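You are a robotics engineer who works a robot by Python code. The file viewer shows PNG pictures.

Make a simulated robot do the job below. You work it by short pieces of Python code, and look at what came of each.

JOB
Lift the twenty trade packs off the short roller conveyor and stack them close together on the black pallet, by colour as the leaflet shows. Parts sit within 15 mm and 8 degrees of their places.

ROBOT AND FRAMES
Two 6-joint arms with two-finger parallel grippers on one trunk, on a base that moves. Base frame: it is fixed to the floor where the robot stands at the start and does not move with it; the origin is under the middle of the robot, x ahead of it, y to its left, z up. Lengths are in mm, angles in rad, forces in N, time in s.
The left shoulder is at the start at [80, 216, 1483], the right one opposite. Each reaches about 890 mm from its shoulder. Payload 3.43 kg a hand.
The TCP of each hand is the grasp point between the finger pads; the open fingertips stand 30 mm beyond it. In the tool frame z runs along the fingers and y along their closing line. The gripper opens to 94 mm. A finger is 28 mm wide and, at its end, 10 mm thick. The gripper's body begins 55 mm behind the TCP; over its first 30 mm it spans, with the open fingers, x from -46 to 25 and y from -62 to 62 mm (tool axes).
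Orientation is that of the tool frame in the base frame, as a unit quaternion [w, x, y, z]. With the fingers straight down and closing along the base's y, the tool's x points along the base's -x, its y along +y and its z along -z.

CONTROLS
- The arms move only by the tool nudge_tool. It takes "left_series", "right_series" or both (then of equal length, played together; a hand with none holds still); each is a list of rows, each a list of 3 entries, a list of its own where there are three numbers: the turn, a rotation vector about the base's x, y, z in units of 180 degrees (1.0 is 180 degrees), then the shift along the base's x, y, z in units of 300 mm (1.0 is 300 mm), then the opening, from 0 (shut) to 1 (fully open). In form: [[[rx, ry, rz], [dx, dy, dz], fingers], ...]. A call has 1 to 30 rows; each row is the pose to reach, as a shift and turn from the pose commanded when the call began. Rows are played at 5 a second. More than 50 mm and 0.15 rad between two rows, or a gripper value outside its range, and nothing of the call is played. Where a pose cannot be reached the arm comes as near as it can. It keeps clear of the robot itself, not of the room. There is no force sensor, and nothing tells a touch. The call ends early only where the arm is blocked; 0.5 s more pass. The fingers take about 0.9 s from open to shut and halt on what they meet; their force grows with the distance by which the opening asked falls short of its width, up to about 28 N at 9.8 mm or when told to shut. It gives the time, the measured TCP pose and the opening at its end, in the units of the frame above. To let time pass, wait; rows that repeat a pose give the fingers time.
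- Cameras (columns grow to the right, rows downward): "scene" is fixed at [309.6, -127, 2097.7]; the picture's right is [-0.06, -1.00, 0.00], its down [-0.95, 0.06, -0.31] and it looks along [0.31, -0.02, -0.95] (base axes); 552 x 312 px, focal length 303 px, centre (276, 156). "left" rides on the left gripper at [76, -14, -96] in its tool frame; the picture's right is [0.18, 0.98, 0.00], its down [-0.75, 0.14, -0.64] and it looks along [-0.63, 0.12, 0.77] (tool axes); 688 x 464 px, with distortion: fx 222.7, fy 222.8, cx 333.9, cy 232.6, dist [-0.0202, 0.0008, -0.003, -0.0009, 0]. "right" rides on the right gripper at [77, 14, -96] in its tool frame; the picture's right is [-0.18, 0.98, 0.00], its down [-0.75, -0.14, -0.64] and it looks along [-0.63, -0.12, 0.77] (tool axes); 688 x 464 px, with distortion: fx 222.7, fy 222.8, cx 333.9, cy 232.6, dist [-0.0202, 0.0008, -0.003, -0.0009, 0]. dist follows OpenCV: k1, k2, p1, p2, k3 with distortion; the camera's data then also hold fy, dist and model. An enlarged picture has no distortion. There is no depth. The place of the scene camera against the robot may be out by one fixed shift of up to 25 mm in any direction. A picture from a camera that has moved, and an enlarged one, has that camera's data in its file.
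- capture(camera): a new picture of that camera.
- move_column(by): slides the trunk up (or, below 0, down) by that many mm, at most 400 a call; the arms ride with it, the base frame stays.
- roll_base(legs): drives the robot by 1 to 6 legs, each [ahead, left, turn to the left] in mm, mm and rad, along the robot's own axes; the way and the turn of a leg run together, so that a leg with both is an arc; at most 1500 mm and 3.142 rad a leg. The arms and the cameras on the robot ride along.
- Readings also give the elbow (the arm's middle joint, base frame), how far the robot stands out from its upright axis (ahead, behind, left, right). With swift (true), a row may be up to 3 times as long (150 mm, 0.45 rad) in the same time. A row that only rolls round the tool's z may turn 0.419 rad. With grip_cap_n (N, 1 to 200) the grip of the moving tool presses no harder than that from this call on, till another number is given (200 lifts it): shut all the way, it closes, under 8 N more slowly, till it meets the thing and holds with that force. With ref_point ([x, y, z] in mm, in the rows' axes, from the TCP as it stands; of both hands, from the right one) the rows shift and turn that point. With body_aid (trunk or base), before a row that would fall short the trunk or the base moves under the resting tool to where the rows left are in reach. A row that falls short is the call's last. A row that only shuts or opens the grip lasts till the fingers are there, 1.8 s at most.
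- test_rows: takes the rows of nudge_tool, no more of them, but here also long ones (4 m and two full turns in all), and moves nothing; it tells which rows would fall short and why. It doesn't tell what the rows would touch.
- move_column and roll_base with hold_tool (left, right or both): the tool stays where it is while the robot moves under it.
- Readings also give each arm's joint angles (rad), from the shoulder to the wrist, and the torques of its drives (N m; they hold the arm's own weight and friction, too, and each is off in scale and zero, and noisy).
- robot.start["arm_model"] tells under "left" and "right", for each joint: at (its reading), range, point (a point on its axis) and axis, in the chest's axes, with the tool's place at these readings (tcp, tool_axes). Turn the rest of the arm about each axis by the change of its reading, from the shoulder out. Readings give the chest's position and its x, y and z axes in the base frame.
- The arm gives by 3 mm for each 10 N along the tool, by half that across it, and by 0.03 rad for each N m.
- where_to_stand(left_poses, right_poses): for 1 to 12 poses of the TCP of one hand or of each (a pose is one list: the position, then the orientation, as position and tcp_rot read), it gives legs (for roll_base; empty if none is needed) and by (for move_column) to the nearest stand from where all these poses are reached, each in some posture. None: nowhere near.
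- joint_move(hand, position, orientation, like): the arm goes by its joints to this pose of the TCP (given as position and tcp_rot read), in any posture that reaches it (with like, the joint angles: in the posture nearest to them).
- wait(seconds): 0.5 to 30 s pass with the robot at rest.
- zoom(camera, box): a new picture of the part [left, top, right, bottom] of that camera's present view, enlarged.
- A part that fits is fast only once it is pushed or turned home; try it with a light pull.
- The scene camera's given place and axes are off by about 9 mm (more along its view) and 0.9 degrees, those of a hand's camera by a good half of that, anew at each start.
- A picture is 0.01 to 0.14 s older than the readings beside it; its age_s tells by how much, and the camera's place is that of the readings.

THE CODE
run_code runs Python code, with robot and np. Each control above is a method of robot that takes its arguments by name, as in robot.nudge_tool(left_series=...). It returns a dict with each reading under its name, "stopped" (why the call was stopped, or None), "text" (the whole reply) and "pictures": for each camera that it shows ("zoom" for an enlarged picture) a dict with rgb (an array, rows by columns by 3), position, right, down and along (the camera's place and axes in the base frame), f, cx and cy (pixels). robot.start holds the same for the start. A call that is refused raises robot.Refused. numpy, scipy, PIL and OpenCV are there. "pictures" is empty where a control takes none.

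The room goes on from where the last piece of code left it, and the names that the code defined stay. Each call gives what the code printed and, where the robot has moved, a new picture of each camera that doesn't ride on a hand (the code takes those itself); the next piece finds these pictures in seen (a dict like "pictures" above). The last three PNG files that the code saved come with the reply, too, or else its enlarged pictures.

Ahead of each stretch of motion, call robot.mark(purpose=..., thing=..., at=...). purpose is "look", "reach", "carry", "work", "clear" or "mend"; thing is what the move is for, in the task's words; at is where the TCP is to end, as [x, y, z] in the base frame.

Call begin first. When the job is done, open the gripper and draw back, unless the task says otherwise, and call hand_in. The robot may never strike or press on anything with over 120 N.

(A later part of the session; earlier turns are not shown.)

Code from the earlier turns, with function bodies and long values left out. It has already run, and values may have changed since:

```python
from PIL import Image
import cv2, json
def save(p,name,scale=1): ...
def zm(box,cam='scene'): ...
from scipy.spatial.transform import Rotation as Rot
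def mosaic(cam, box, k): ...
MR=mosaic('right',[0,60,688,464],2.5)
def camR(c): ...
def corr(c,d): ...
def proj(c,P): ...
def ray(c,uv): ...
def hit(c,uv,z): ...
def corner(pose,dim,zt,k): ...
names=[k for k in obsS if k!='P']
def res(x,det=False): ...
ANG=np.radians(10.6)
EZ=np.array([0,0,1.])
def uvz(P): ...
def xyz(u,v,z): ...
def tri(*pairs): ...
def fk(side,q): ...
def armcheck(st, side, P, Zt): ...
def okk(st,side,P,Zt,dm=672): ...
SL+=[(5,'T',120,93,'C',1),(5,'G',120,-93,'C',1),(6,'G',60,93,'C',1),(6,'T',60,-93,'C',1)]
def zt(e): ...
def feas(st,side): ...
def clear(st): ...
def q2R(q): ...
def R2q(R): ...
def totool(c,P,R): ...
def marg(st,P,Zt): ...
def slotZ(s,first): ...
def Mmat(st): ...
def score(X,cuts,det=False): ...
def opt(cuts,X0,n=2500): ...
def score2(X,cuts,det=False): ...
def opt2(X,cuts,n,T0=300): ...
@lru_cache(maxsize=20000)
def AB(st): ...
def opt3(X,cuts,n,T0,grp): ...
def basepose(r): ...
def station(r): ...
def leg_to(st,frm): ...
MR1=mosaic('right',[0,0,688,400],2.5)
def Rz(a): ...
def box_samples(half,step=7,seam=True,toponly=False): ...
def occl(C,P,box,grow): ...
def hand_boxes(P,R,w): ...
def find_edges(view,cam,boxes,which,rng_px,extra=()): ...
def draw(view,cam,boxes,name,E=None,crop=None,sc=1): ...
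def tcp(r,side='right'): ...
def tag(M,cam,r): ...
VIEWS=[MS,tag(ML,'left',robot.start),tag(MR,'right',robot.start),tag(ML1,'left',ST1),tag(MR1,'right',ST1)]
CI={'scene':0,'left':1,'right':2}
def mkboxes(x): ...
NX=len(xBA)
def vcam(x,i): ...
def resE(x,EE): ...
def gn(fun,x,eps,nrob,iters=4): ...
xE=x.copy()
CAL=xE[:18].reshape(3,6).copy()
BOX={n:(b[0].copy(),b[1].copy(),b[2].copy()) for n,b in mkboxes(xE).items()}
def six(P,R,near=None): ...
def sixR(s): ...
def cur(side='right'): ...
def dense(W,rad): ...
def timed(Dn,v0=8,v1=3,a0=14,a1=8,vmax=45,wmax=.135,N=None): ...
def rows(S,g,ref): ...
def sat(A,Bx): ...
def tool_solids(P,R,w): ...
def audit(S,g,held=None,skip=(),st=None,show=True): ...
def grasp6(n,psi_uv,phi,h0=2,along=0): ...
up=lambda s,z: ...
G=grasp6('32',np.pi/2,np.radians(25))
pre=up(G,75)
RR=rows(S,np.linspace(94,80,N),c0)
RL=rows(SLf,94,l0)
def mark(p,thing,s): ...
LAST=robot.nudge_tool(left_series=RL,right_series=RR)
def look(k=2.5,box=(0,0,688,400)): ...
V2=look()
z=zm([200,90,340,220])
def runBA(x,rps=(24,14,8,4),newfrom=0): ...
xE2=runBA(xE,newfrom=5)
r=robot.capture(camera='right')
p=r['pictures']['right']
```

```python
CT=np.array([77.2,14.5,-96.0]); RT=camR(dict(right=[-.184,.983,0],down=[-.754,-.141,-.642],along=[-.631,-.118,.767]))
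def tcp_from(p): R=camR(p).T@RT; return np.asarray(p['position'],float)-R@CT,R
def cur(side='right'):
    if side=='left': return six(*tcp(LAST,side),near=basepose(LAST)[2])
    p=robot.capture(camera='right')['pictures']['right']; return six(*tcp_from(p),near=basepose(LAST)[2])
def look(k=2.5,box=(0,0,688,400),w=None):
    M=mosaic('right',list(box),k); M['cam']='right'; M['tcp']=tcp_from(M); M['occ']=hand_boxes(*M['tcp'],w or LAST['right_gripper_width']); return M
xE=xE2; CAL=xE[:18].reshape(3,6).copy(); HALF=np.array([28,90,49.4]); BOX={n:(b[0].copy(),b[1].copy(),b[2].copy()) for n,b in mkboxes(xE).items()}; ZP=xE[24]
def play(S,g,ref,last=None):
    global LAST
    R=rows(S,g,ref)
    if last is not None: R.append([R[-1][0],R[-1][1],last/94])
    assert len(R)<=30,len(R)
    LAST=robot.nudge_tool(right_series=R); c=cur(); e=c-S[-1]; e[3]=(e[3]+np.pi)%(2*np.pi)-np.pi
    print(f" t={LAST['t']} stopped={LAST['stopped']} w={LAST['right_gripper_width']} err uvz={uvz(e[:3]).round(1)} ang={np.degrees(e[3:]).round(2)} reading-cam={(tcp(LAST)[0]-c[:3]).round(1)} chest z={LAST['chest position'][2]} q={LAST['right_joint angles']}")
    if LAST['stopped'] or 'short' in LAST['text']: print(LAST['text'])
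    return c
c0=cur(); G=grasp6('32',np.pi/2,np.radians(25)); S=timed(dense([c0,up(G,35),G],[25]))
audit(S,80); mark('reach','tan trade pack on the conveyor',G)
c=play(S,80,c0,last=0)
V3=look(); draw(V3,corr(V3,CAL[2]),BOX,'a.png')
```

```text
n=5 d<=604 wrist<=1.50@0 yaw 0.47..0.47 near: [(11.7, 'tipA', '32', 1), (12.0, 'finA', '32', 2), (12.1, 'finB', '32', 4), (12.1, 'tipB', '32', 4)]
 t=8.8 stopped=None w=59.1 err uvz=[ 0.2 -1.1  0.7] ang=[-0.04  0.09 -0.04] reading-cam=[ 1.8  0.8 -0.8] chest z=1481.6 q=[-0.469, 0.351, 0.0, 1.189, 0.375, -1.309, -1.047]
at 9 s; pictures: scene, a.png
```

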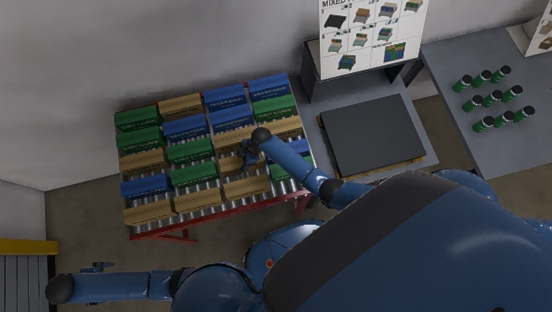

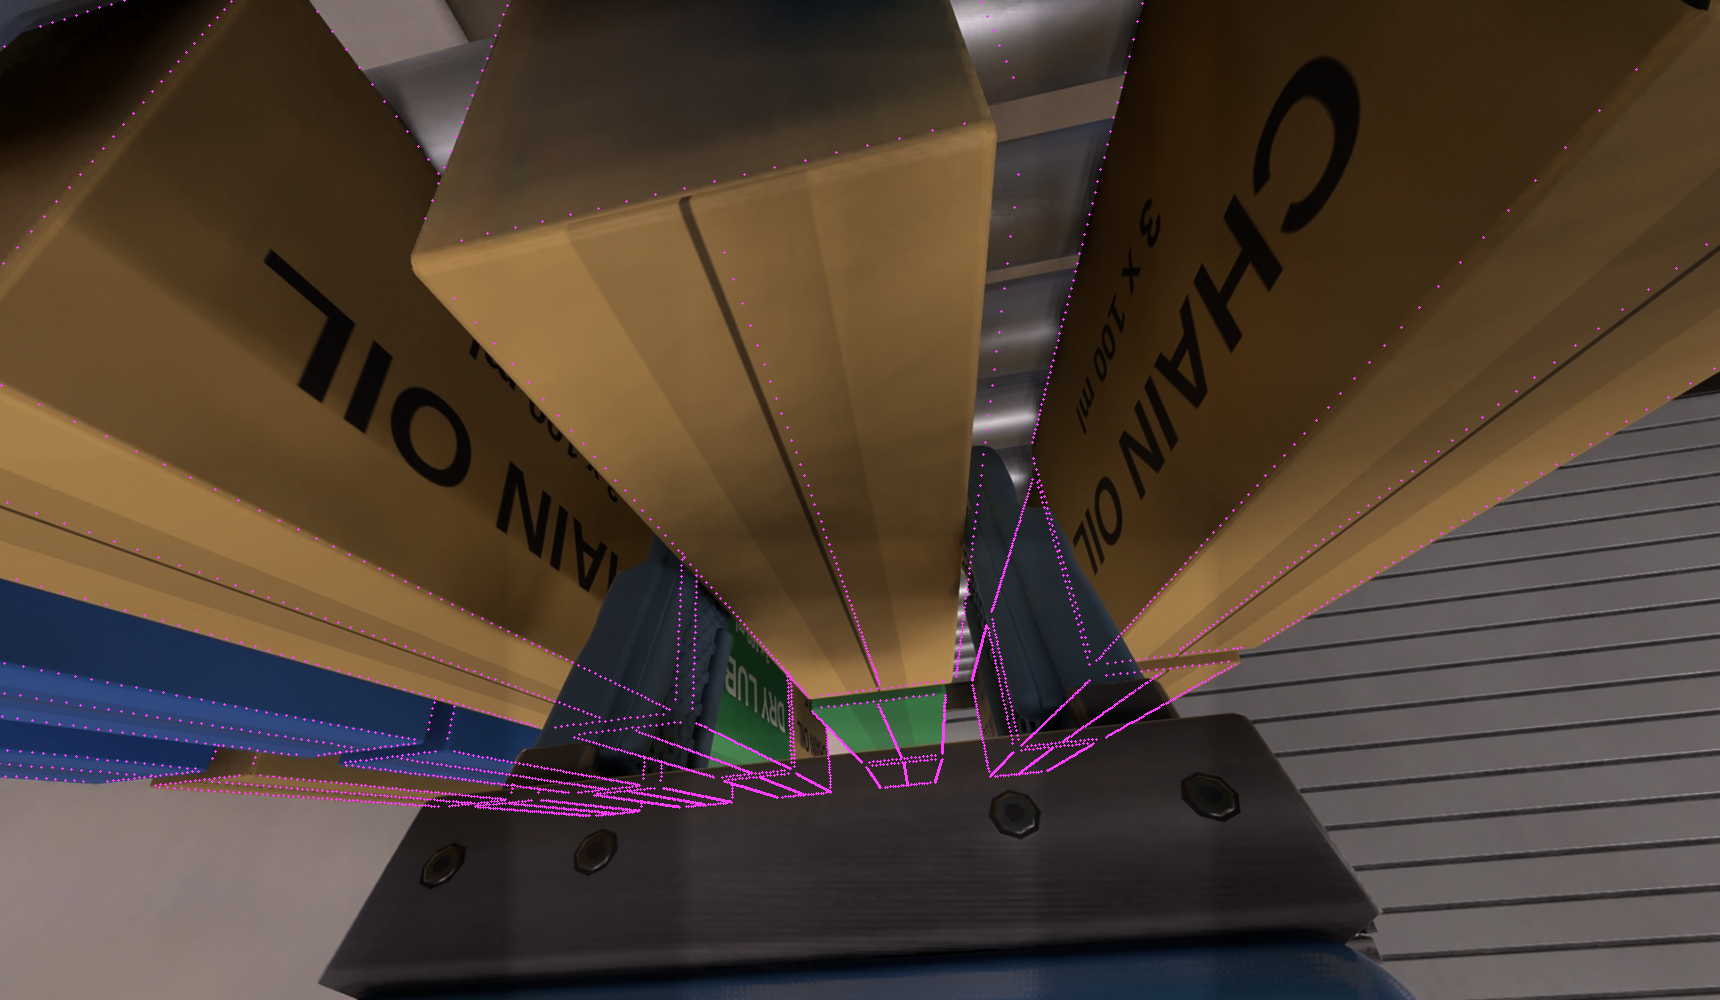

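```python
def fit(views,boxes,free,rps=(24,12,6,4),sig_cam=(1.0,.002),dof6=(),prior=None,verbose=True,use=None,sig_fix=None):
    # views: pictures; boxes: all boxes; free: names to fit (x,y,yaw or 6 dof); the others anchor a small camera correction
    nv=len(views); idx={};k=6*nv
    for n in free: m=6 if n in dof6 else 3; idx[n]=(k,m); k+=m
    x=np.zeros(k); use=use or list(boxes)
    def BB(x):
        B=dict(boxes)
        for n,(i,m) in idx.items():
            c,R,h=boxes[n]; d=x[i:i+m]
            B[n]=(c+d[:3],Rot.from_rotvec(d[3:]).as_matrix()@R,h) if m==6 else (c+[d[0],d[1],0],Rz(d[2])@R,h)
        return B
    cam=lambda x,i:corr(views[i],CAL[CI[views[i]['cam']]]+x[6*i:6*i+6])
    def rs(x):
        B=BB(x);r=[]
        for i,E in enumerate(EE):
            if not E: continue
            P=np.concatenate([B[n][0]+(E[n][0]*B[n][2])@B[n][1].T for n in E]); uv=np.concatenate([E[n][1] for n in E]);N=np.concatenate([E[n][2] for n in E])
            r.append(((proj(cam(x,i),P)-uv)*N).sum(1)/RS)
        r+=[4*x[6*i:6*i+6]/np.repeat(sig_cam,3) for i in range(nv)]
        for n,(i,m) in idx.items(): r.append(4*x[i:i+m]/(np.array([10,10,10,.1,.1,.1]) if m==6 else np.array([10,10,.1])))
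        return np.concatenate(r)
    for rp in rps:
        RS=max(.8,rp/8); B=BB(x); EE=[find_edges(v,cam(x,i),B,use,rp) for i,v in enumerate(views)]; n=sum(len(e[0]) for E in EE for e in E.values())
        x,sd=gn(rs,x,np.full(k,1e-5),n,2)
    B=BB(x); r=rs(x); info={};k=0
    for E in EE:
        for n,e in E.items(): info.setdefault(n,[]).append(abs(r[k:k+len(e[0])])); k+=len(e[0])
    info={n:(len(np.concatenate(a)),round(float((np.concatenate(a)<2).mean()),2)) for n,a in info.items()}
    if verbose:
        for i in range(nv): print('  cam shift',uvz(cam(x,i)['position']-corr(views[i],CAL[CI[views[i]['cam']]])['position']).round(1),(x[6*i+3:6*i+6]*1000).round(1))
    return B,[cam(x,i) for i in range(nv)],info,{n:sd[i:i+m]*4 for n,(i,m) in idx.items()}
def inhand(V,box,cam):
    # pack pose in the tool frame, from its pose against the camera
    c0_=corr(V,CAL[2]); R=camR(c0_).T@camR(cam); c=c0_['position']+R@(box[0]-cam['position']); P,Rt=V['tcp']
    return Rt.T@(c-P),Rt.T@R@box[1]
B,cams,info,sd=fit([V3],BOX,['32'],dof6=['32']); print(info,sd)
print('moved',uvz(B['32'][0]-BOX['32'][0]),np.degrees(Rot.from_matrix(B['32'][1]@BOX['32'][1].T).as_rotvec()))
held=inhand(V3,B['32'],cams[0]); print(held[0],'\n',held[1])
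draw(V3,cams[0],B,'a.png'); save(zm([340,160,460,300],'right'),'b.png',1.5)
```

```text
cam shift [-0.   0.2 -0.7] [-0.4 -0.1  0.2]
{'25': (9, 1.0), '24': (1, 1.0), '35': (23, 0.78), '34': (25, 0.76), '33': (60, 0.93), '32': (69, 0.9), '31': (60, 0.78)} {'32': array([0.38 , 0.324, 0.338, 0.005, 0.008, 0.003])}
moved [ 1.447  1.537 -1.052] [0.436 0.267 0.435]
[14.504 -1.356 51.05 ] 
 [[-0.007 -0.91  -0.414]
 [-1.     0.008 -0.002]
 [ 0.005  0.414 -0.91 ]]
at 9 s; pictures: a.png, b.png
```

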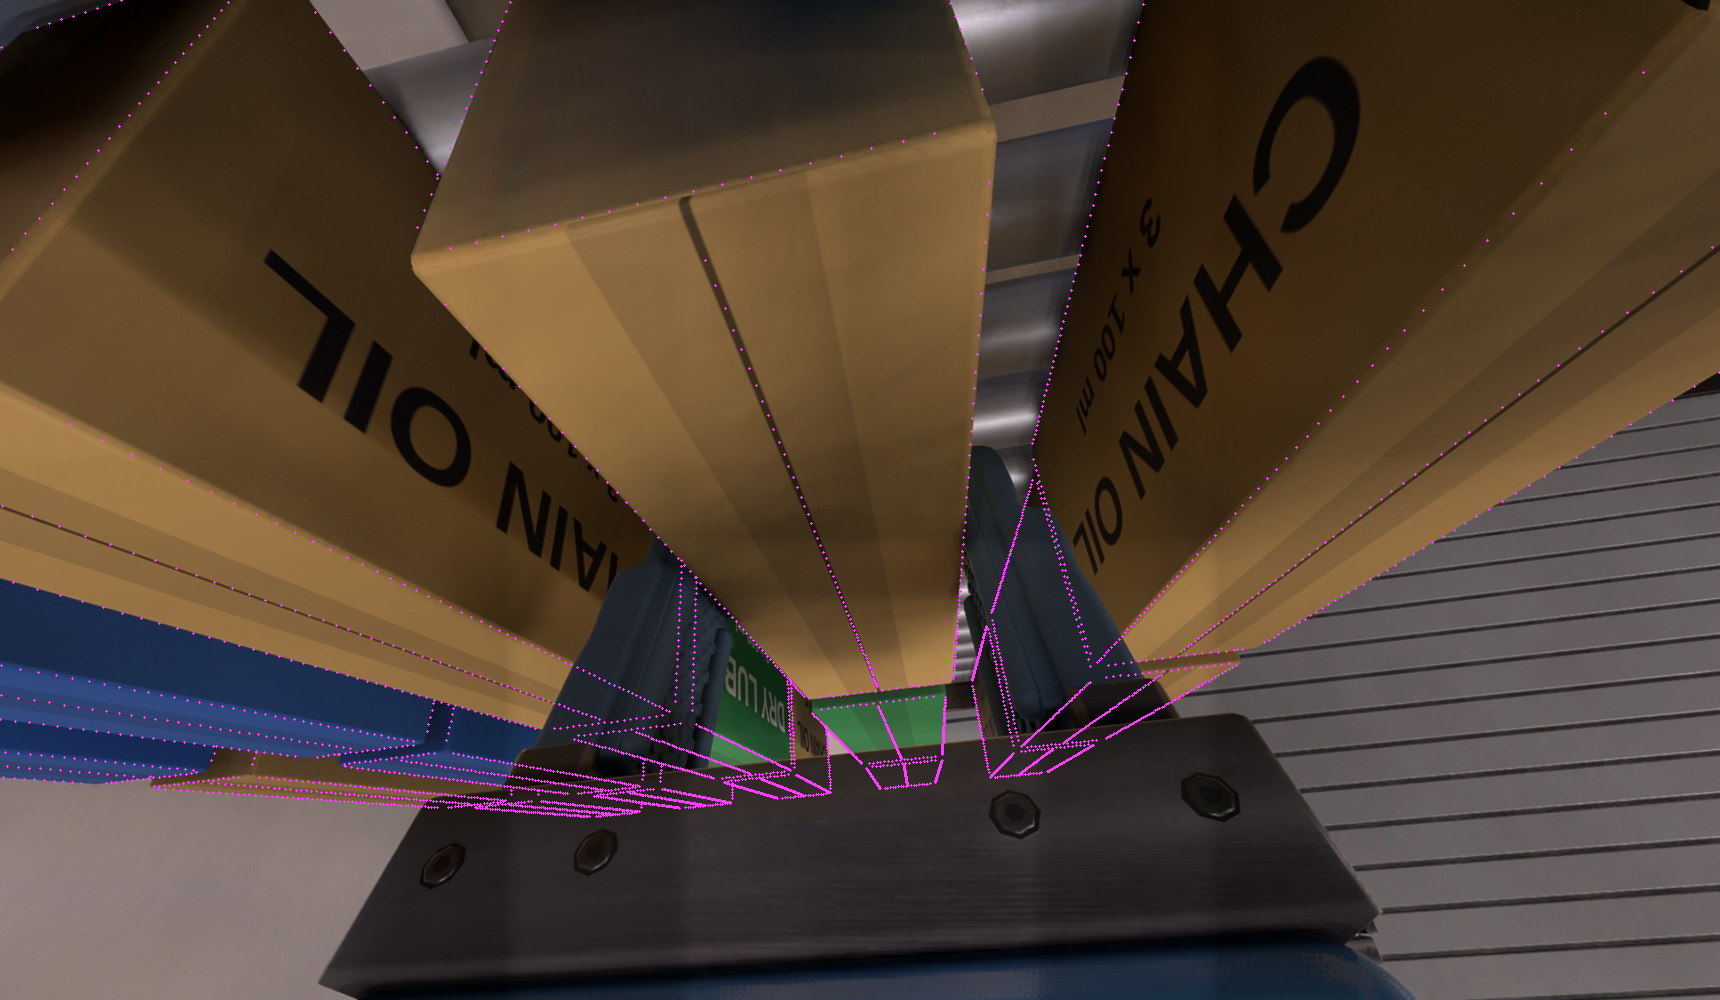

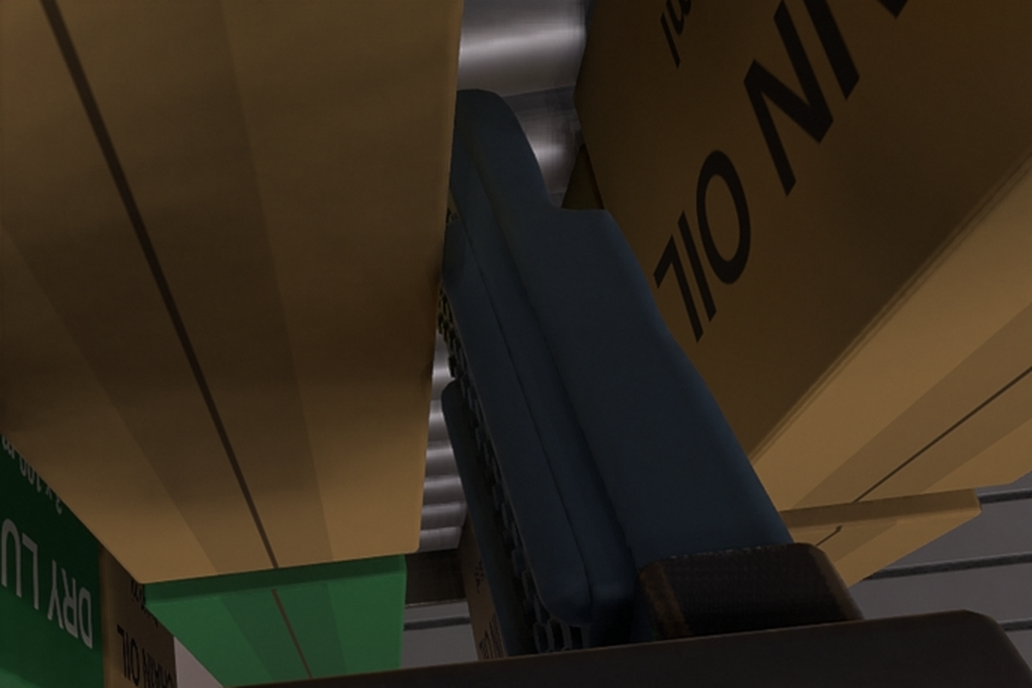

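```python
def crop(V,b,s,g=2.2): return cv2.resize(np.clip(V['rgb'][b[1]:b[3],b[0]:b[2]]*g,0,255).astype(np.uint8),None,fx=s,fy=s,interpolation=cv2.INTER_CUBIC)
Image.fromarray(np.hstack([crop(MR1,(1000,420,1280,760),3),crop(V3,(920,420,1200,760),3)])).save('a.png')
Image.fromarray(np.hstack([crop(MR1,(460,480,740,820),3),crop(V3,(520,480,800,820),3)])).save('b.png')
```

```text
at 9 s; pictures: a.png, b.png
```

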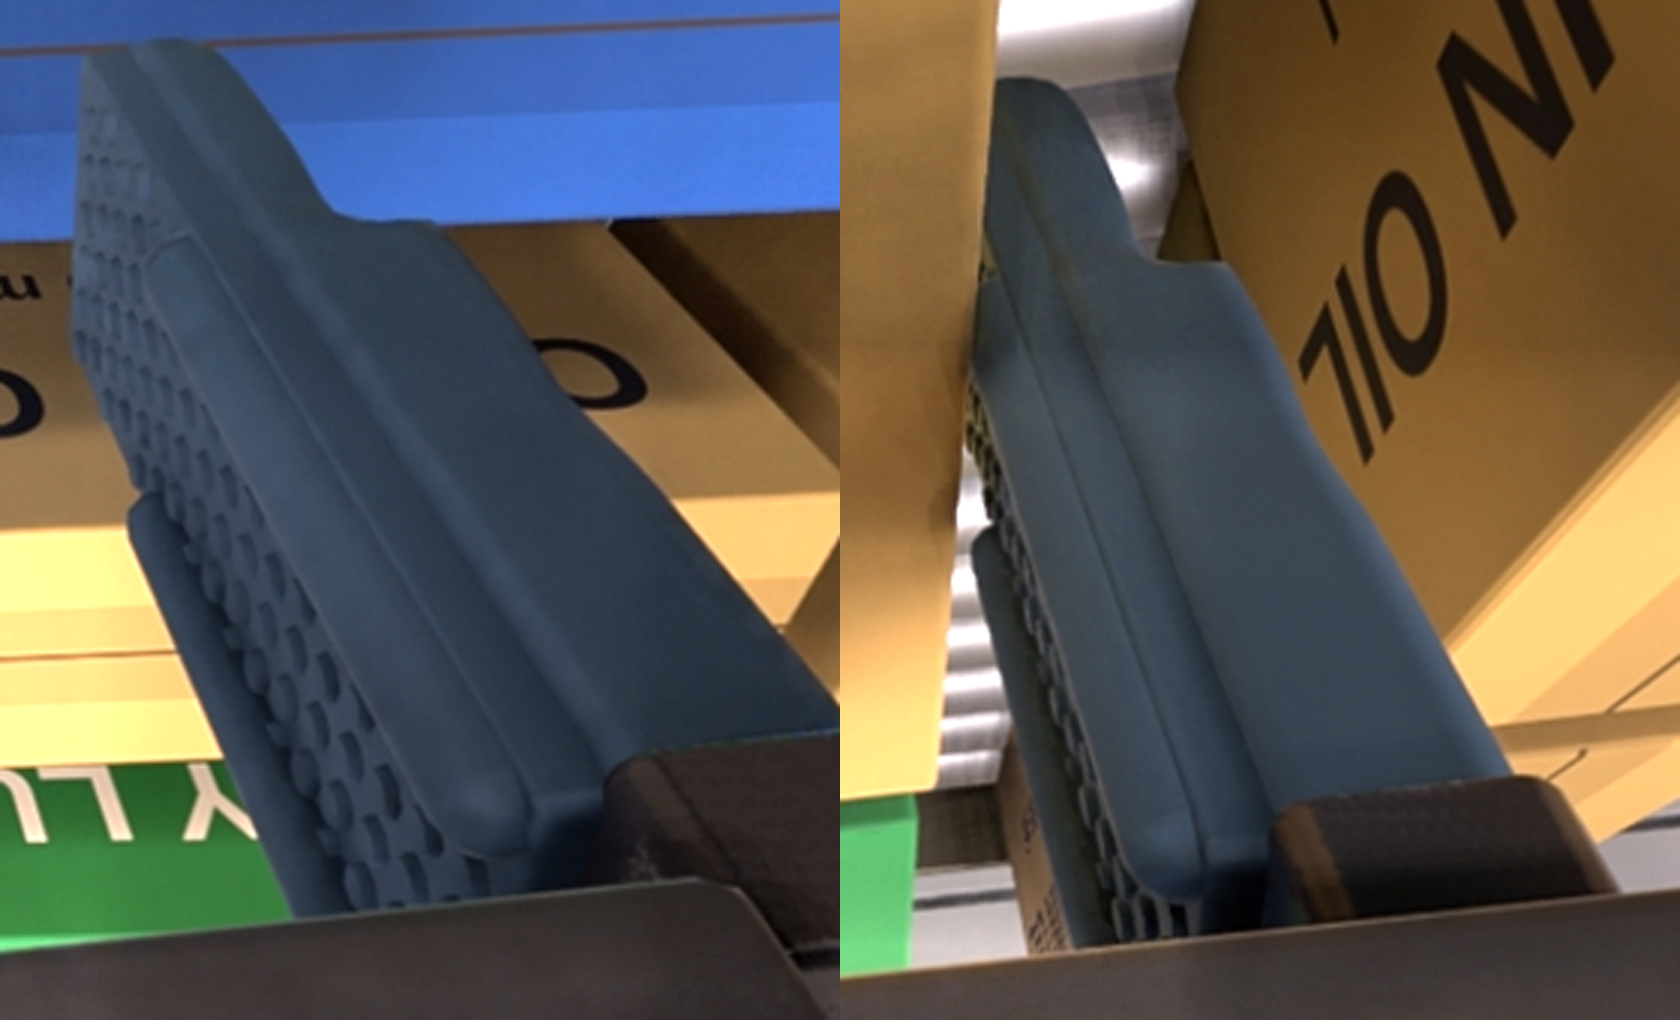

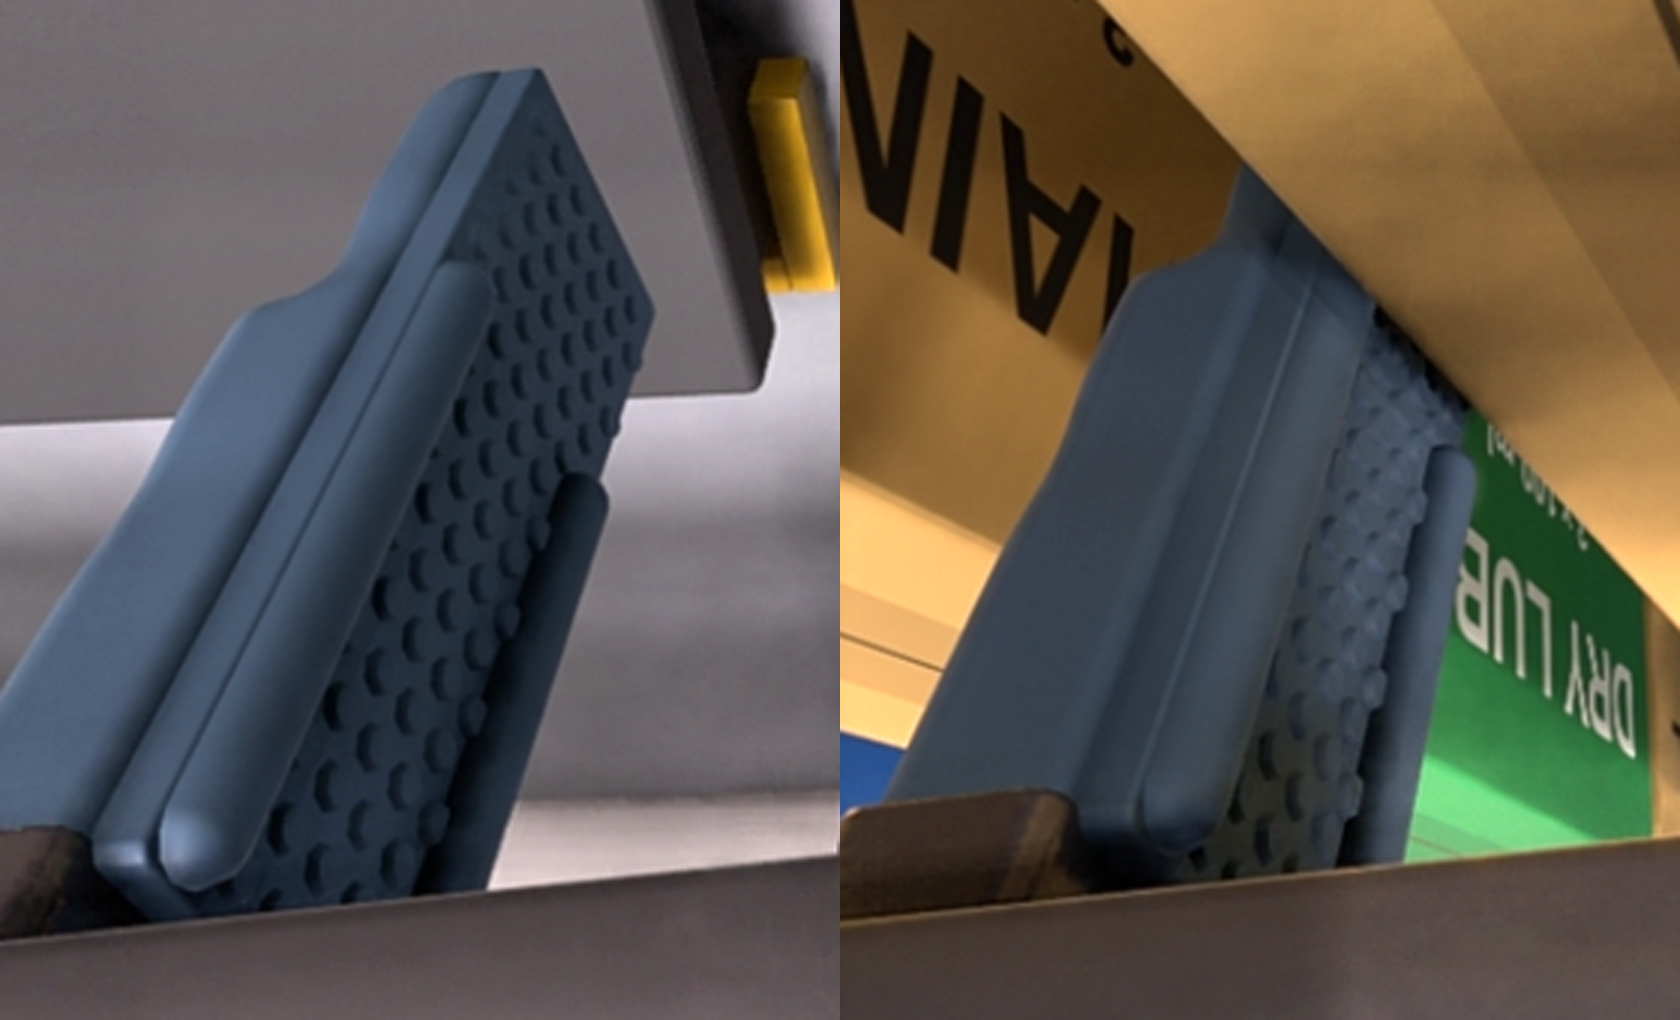

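```python
ct=totool(corr(V3,CAL[2]),*V3['tcp']); print(ct['position'])
def ftri(a,b,oa,ob,sg):
    c1=dict(ct);c1['position']=ct['position']+np.array([0,-sg*17.35,0])
    return tri((c1,(oa[0]+a[0]/3,oa[1]+a[1]/3)),(ct,(ob[0]+b[0]/3,ob[1]+b[1]/3)))
for nm,a,b in [('step',(432,222),(387,263)),('near rib start',(190,237),(158,280)),('near rib rear',(530,830),(363,880)),('far rib tip',(130,515),(133,545)),('tip outer',(208,45),(220,85)),('step in',(335,215),(305,258)),('carriage',(640,757),(460,803))]:
    print('R',nm,ftri(a,b,(1000,420),(920,420),1))
for nm,a,b in [('step',(248,312),(295,280)),('near rib rear',(160,840),(300,810)),('far rib tip',(605,490),(632,460)),('carriage',(75,828),(215,793))]:
    print('L',nm,ftri(a,b,(460,480),(520,480),-1))
for nm,uv in [('R tip near',(1000+85/3,420+55/3)),('R tip far',(1000+72/3,420+345/3)),('L tip near',(460+540/3,480+68/3)),('L tip far',(460+655/3,480+315/3))]:
    d=ray(ct,uv); print(nm,[(ct['position']+d*(Z-ct['position'][2])/d[2]).round(1) for Z in (24,27,30)])
print(LAST['right_joint torques'])
```

```text
[ 78.716  12.436 -92.101]
R step (array([15.015, 42.653, -1.28 ]), [array([-0. , -0.3]), array([0. , 0.3])])
R near rib start (array([15.064, 28.609,  0.821]), [array([0. , 0.3]), array([-0. , -0.3])])
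R near rib rear (array([ 13.413,  28.732, -45.885]), [array([0.2, 0.9]), array([-0.2, -0.8])])
R far rib tip (array([-9.021, 26.327,  1.508]), [array([-0. , -0.3]), array([0. , 0.3])])
R tip outer (array([13.432, 38.663, 28.626]), [array([0. , 0.4]), array([-0. , -0.4])])
R step in (array([13.341, 38.743,  3.318]), [array([0. , 0.3]), array([-0. , -0.3])])
R carriage (array([ 16.396,  33.071, -44.762]), [array([-0.1, -0.3]), array([0.1, 0.3])])
L step (array([ 14.026, -45.905,   0.055]), [array([0.1, 0.3]), array([-0.1, -0.4])])
L near rib rear (array([ 13.3  , -32.005, -44.083]), [array([-0.1,  1. ]), array([ 0., -1.])])
L far rib tip (array([ -9.621, -28.698,   2.002]), [array([-0. , -0.4]), array([0. , 0.4])])
L carriage (array([ 14.986, -35.784, -43.885]), [array([-0. ,  0.2]), array([-0. , -0.2])])
R tip near [array([16.9, 45.4, 24. ]), array([15.3, 46.2, 27. ]), array([13.7, 47.1, 30. ])]
R tip far [array([-9.8, 45.3, 24. ]), array([-12.1,  46.2,  27. ]), array([-14.4,  47. ,  30. ])]
L tip near [array([ 16.8, -46.6,  24. ]), array([ 15.2, -48.1,  27. ]), array([ 13.6, -49.7,  30. ])]
L tip far [array([ -9.7, -46.8,  24. ]), array([-12. , -48.3,  27. ]), array([-14.3, -49.8,  30. ])]
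[0.85, 16.3, 0.13, 7.31, 0.33, 0.39, 0.08]
at 9 s; pictures: none, as the robot has not moved
```

```python
CT=np.array([77.2,15.85,-96.0]); BOX['32']=(BOX['32'][0]+xyz(1.4,1.0,0),Rz(.007)@BOX['32'][1],BOX['32'][2])
def grasp6(n,psi_uv,phi,along=0,dz=0):
    c,R,h=BOX[n]; e=R[:,1].copy(); want=np.array([np.cos(psi_uv+ANG),np.sin(psi_uv+ANG),0]); e*=np.sign(e@want); e[2]=0; e/=np.linalg.norm(e)
    P=c+EZ*(h[2]+14*np.sin(phi)+3*np.cos(phi)+1.3+dz)+e*(along-17.5*np.sin(phi)); a=np.arctan2(e[1],e[0]); a=psi_uv+ANG+(a-psi_uv-ANG+np.pi)%(2*np.pi)-np.pi
    return np.r_[P,a,0,phi]
c0=cur(); G=up(c0,7.3); print(uvz(G[:3]),uvz(grasp6('32',np.pi/2,np.radians(25))[:3]))
mark('mend','tan trade pack: grip it on the flat pads',G)
c=play(np.array([c0,(c0+G)/2,G]),66,c0,last=0)
V4=look(); B,cams,info,sd=fit([V4],BOX,['32'],dof6=['32']); print(info)
print('moved',uvz(B['32'][0]-BOX['32'][0]),np.degrees(Rot.from_matrix(B['32'][1]@BOX['32'][1].T).as_rotvec()))
held=inhand(V4,B['32'],cams[0]); print(held[0],'\n',held[1])
draw(V4,cams[0],B,'a.png'); Image.fromarray(np.hstack([crop(V4,(520,480,800,820),3),crop(V4,(900,420,1180,760),3)])).save('b.png')
```

```text
[ 659.797 -158.593  930.317] [ 659.683 -158.009  930.225]
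 t=11.2 stopped=None w=55.0 err uvz=[0.6 1.4 0.4] ang=[0.04 0.1  0.1 ] reading-cam=[-0.7 -0.7 -1.2] chest z=1481.6 q=[-0.469, 0.349, 0.0, 1.215, 0.374, -1.333, -1.035]
  cam shift [-0.7 -0.7 -0.9] [-1.1 -0.2 -0.1]
{'13': (1, 0.0), '25': (14, 1.0), '24': (2, 1.0), '23': (1, 1.0), '35': (25, 0.72), '34': (39, 0.69), '33': (64, 0.97), '32': (64, 0.91), '31': (77, 0.86)}
moved [-0.251  0.363 -1.112] [ 0.48   0.304 -0.023]
[18.285 -0.019 57.527] 
 [[-0.006 -0.91  -0.414]
 [-1.     0.006  0.   ]
 [ 0.003  0.414 -0.91 ]]
at 11 s; pictures: scene, a.png, b.png
```

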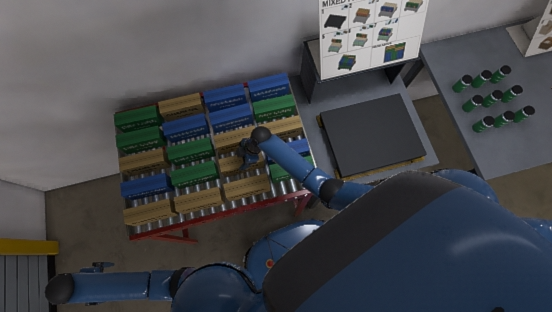

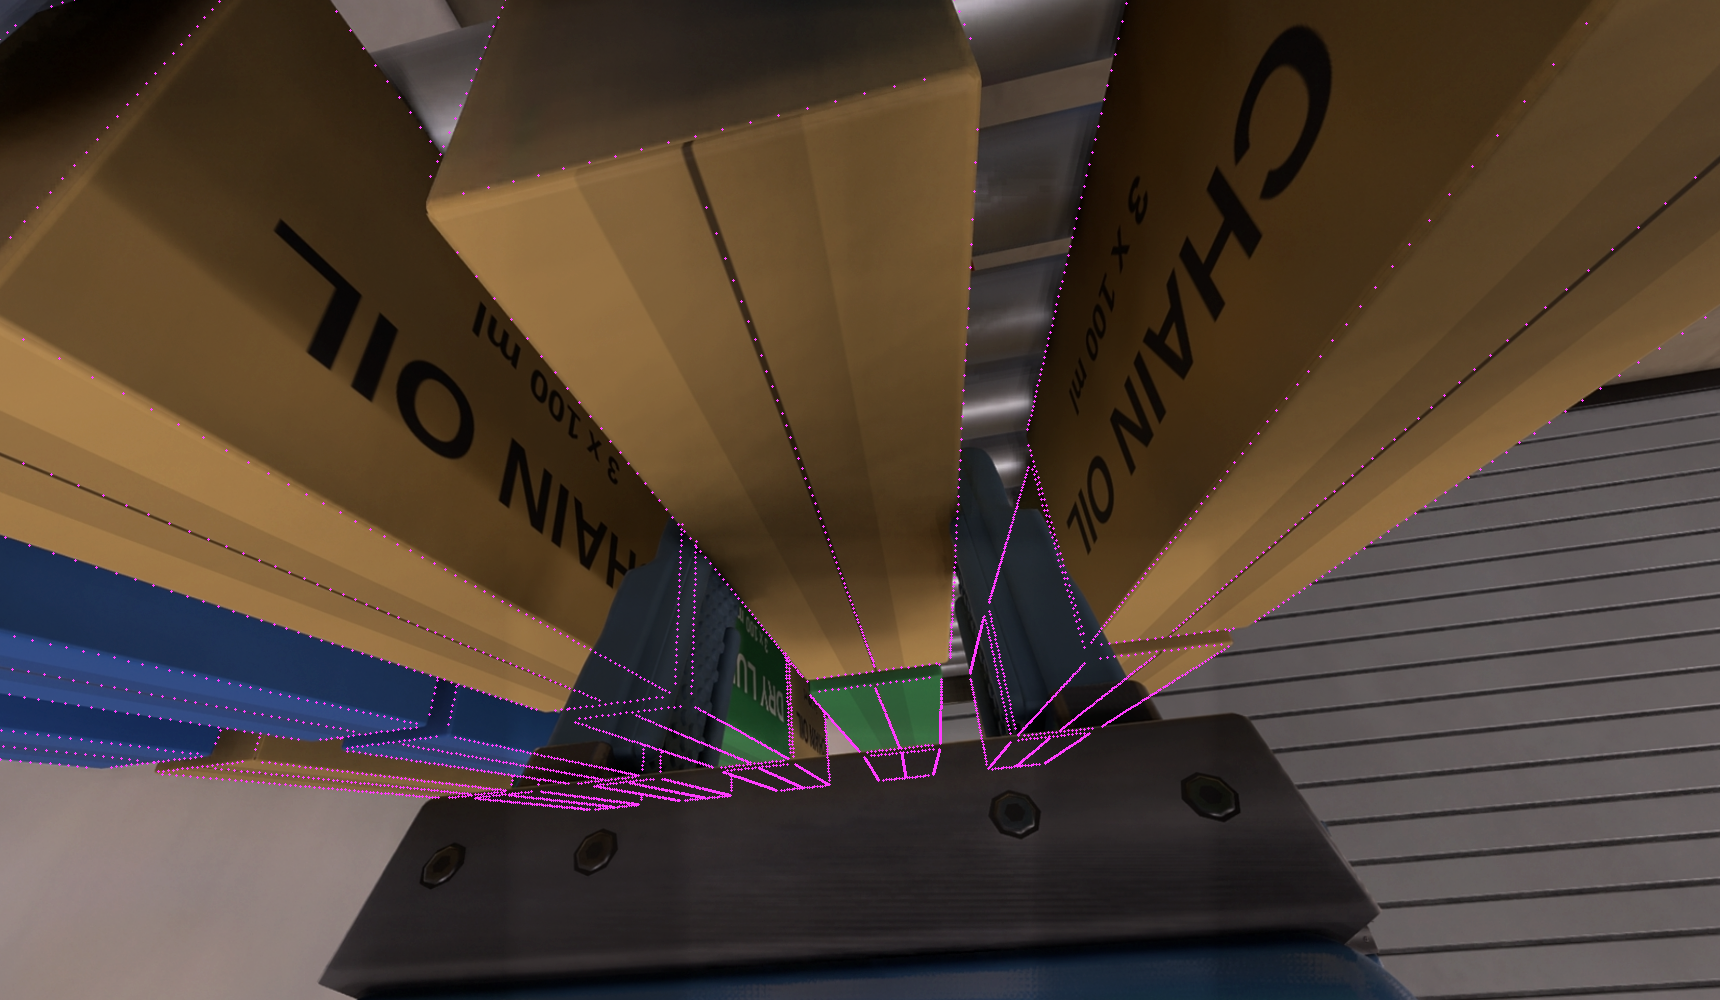

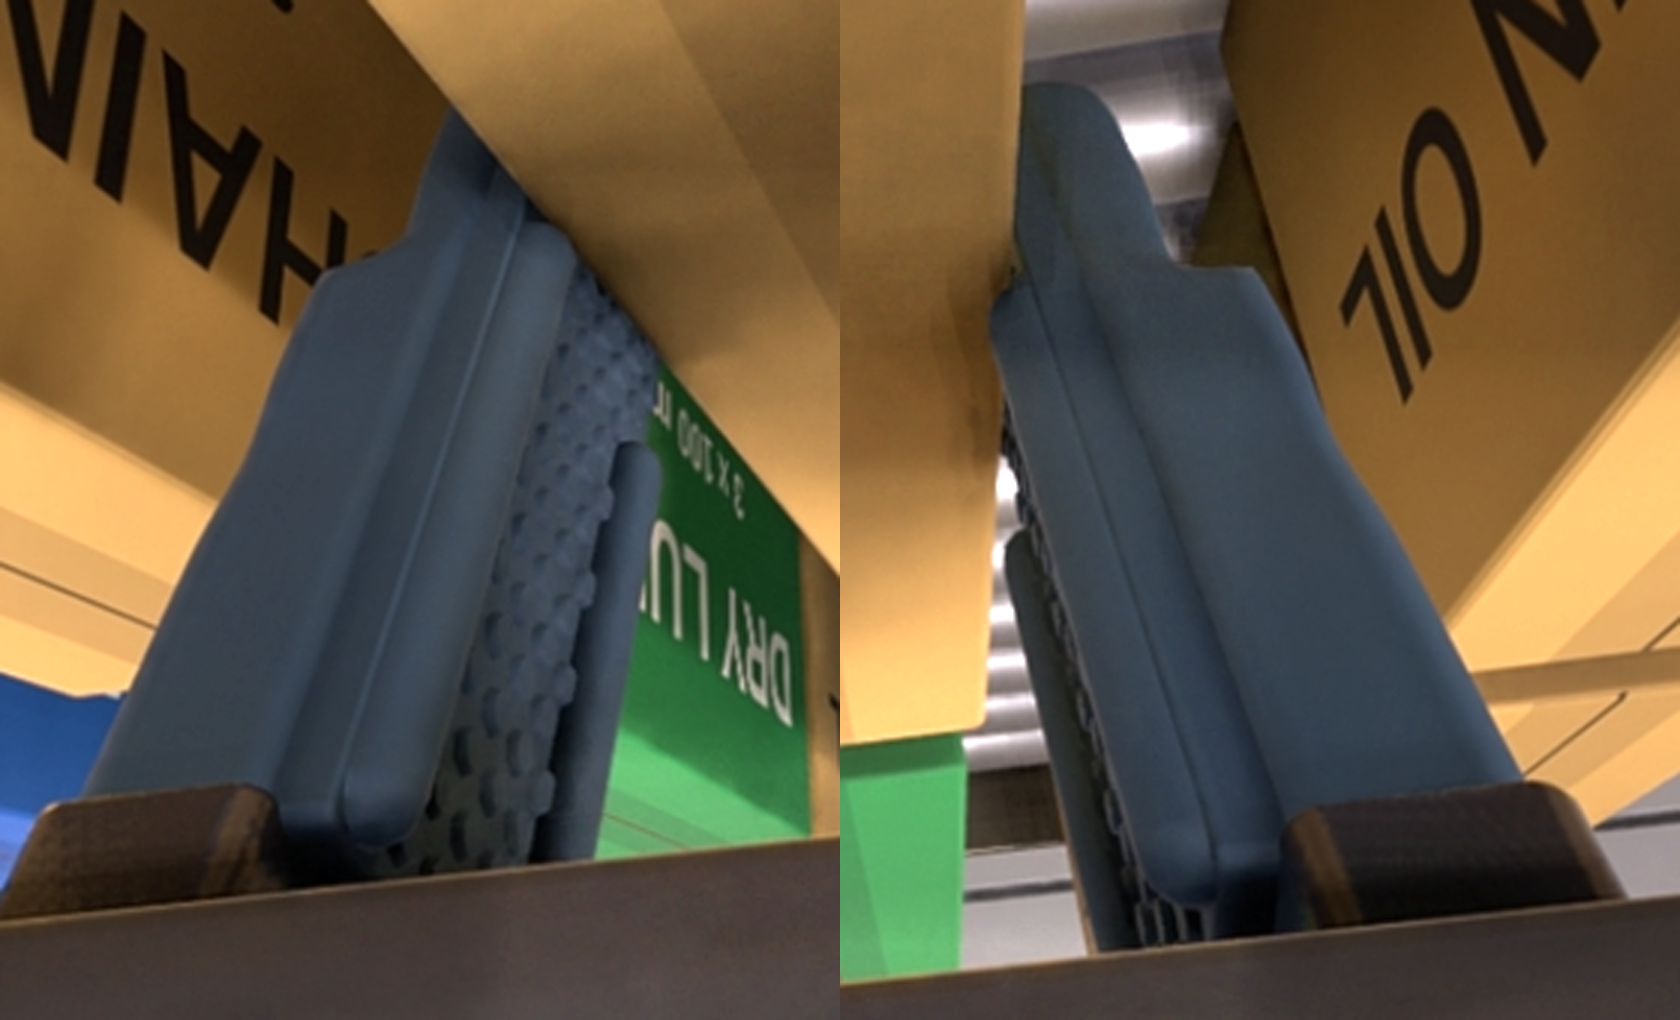

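```python
def normheld(h):
    c,R=h
    return (c,R@Rz(np.pi)) if R[0,1]>0 else (c,R)
B,cams,info,sd=fit([V4],BOX,['32']); held=normheld(inhand(V4,B['32'],cams[0])); print(held[0],'\n',held[1],info['32'])
TG={}
for i,s in enumerate(SL):
    u={60:61,-60:-62 if s[4]=='C' else -61,-120:-123,120:123}[s[2]]
    if s[4]=='C' and s[2]==60: u=62
    TG[i]=np.array([u,s[3] if s[4]=='L' else np.sign(s[3])*92.5])
def slotbox(i,psi,du=0,dv=0):
    c,R,h=BOX['P']; P=c+R@np.r_[TG[i]+[du,dv],0]; P[2]=ZP+HALF[2]*(1+2*SL[i][5])
    return P,R@Rz(psi-np.pi/2),HALF.copy()
def tilted(b,away,th):
    c,R,h=b; piv=c+away*h[0]-EZ*h[2]; T=Rot.from_rotvec(np.cross(EZ,away)*th).as_matrix(); return piv+T@(c-piv),T@R,h
def tool_for(b,held,near):
    R=b[1]@held[1].T; return six(b[0]-R@held[0],R,near=near)
def shoulder(st=None):
    ub,vb,h,cz=st or station(LAST); return xyz(ub+79.6*np.cos(h)+215.6*np.sin(h),vb+79.6*np.sin(h)-215.6*np.cos(h),cz)
def polar_mid(a,b,f=.5,dr=0,st=None):
    sh=shoulder(st); wa=a[:3]-205*sixR(a)[:,2]-sh; wb=b[:3]-205*sixR(b)[:,2]-sh; m=a+(b-a)*f
    r=np.hypot(*wa[:2])*(1-f)+np.hypot(*wb[:2])*f+dr; az=np.arctan2(wa[1],wa[0])*(1-f)+np.arctan2(wb[1],wb[0])*f
    m[:2]=sh[:2]+r*np.array([np.cos(az),np.sin(az)])+205*sixR(m)[:2,2]; return m
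def sh3(s,d): return np.r_[s[:3]+d,s[3:]]
HB=BOX.pop('32')
c0=cur(); PL=tool_for(slotbox(5,0),held,ANG); pre=up(PL,30)
a=up(c0,135); b=up(PL,100); m=(a+b)/2; m[2]=a[2]
S=timed(dense([c0,a,m,b,pre],[(45,90),200,(120,50)]),v1=5); audit(S,55,held); print(robot.test_rows(right_series=rows(S,0,c0))['text'])
print(np.c_[[uvz(s[:3]) for s in S],np.degrees(S[:,3:])].round(0))
```

```text
cam shift [-0.8 -0.7 -0.8] [-1.2 -0.1 -0.2]
[19.045  0.073 55.987] 
 [[-0.006 -0.906 -0.423]
 [-1.     0.005  0.004]
 [-0.001  0.423 -0.906]] (52, 0.77)
 n=24 d<=634 wrist<=1.83@10 yaw -0.95..0.47 near: []
every row is in reach
[[ 660. -157.  945.  101.    0.   25.]
 [ 660. -157.  974.  101.    0.   25.]
 [ 660. -157. 1014.  101.    0.   25.]
 [ 662. -175. 1052.   99.    0.   25.]
 [ 665. -217. 1064.   94.    0.   25.]
 [ 668. -261. 1066.   88.    0.   25.]
 [ 671. -305. 1066.   83.    0.   25.]
 [ 674. -349. 1066.   78.    0.   25.]
 [ 678. -393. 1065.   72.    0.   25.]
 [ 681. -437. 1065.   67.    0.   25.]
 [ 684. -481. 1064.   62.    0.   25.]
 [ 687. -525. 1062.   57.    0.   25.]
 [ 691. -569. 1060.   51.    0.   25.]
 [ 694. -613. 1058.   46.    0.   25.]
 [ 697. -657. 1055.   41.    0.   25.]
 [ 700. -701. 1052.   35.    0.   25.]
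 [ 703. -745. 1049.   30.    0.   25.]
 [ 707. -789. 1046.   25.    0.   25.]
 [ 710. -833. 1040.   19.    0.   25.]
 [ 713. -871. 1030.   15.    0.   25.]
 [ 715. -898. 1013.   12.    0.   25.]
 [ 715. -908.  991.   10.    0.   25.]
 [ 715. -909.  975.   10.    0.   25.]
 [ 715. -909.  966.   10.    0.   25.]]
at 11 s; pictures: scene
```

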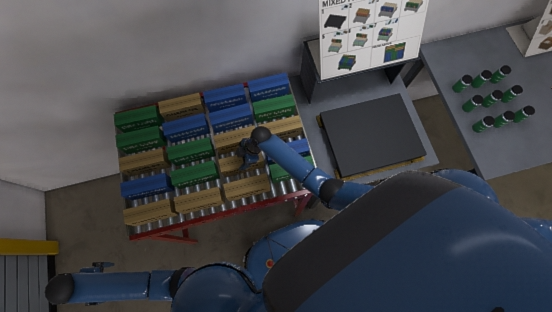

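```python
def lagged(c0,S,k=3):
    A=np.r_[c0[None],S,S[-1:],S[-1:]]; tt=np.arange(0,len(A)-1+1e-9,1/k); U=np.stack([np.interp(tt,np.arange(len(A)),A[:,j]) for j in range(6)],1)
    U=np.r_[np.repeat(U[:1],4,0),U]; ker=np.ones(5)/5
    return np.stack([np.convolve(U[:,j],ker,'valid') for j in range(6)],1)
a=up(c0,140); m=(a+b)/2; m[2]=a[2]
S=timed(dense([c0,a,m,b,pre],[(32,90),200,(120,50)]),v0=3,a0=11,v1=5); audit(lagged(c0,S),55,held)
mark('carry','tan trade pack to its place on the pallet',PL)
c=play(S,0,c0)
V5=look(); P_,R_=V5['tcp']; Bx=dict(BOX); Bx['32']=(P_+R_@held[0],R_@held[1],HALF)
B,cams,info,sd=fit([V5],Bx,['32','P'],dof6=['32','P'],sig_cam=(.01,.00002)); print(info,sd)
h5=inhand(V5,B['32'],cams[0]); print(h5[0],'\n',h5[1]); print('pallet',uvz(B['P'][0]-BOX['P'][0]),np.degrees(Rot.from_matrix(B['P'][1]@BOX['P'][1].T).as_rotvec()))
draw(V5,cams[0],B,'a.png')
z=zm([300,80,440,200]); Image.fromarray(np.clip(z['rgb']*1.5,0,255).astype(np.uint8)).resize((1104,624),Image.LANCZOS).save('b.png')
```

```text
n=82 d<=634 wrist<=1.84@37 yaw -0.95..0.47 near: [(-0.0, 'pack', 'conv', 0), (10.4, 'pack', '42', 15)]
 t=17.1 stopped=None w=54.7 err uvz=[-1.4 -2.8 -1.6] ang=[ 0.17 -0.25 -0.19] reading-cam=[ 0.2  1.  -1.6] chest z=1481.6 q=[0.955, 0.562, 0.0, 0.984, 0.333, -1.262, -0.89]
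  cam shift [ 0. -0.  0.] [ 0.  0. -0.]
{'45': (10, 1.0), 'P': (43, 1.0), '32': (65, 0.85)} {'32': array([0.381, 0.51 , 0.442, 0.011, 0.006, 0.003]), 'P': array([9.079, 9.969, 8.683, 0.065, 0.065, 0.076])}
[18.147 -0.101 57.891] 
 [[-0.007 -0.911 -0.412]
 [-1.     0.007  0.001]
 [ 0.002  0.412 -0.911]]
pallet [0.165 0.    0.192] [-0.018 -0.174  0.05 ]
at 17 s; pictures: scene, a.png, b.png
```

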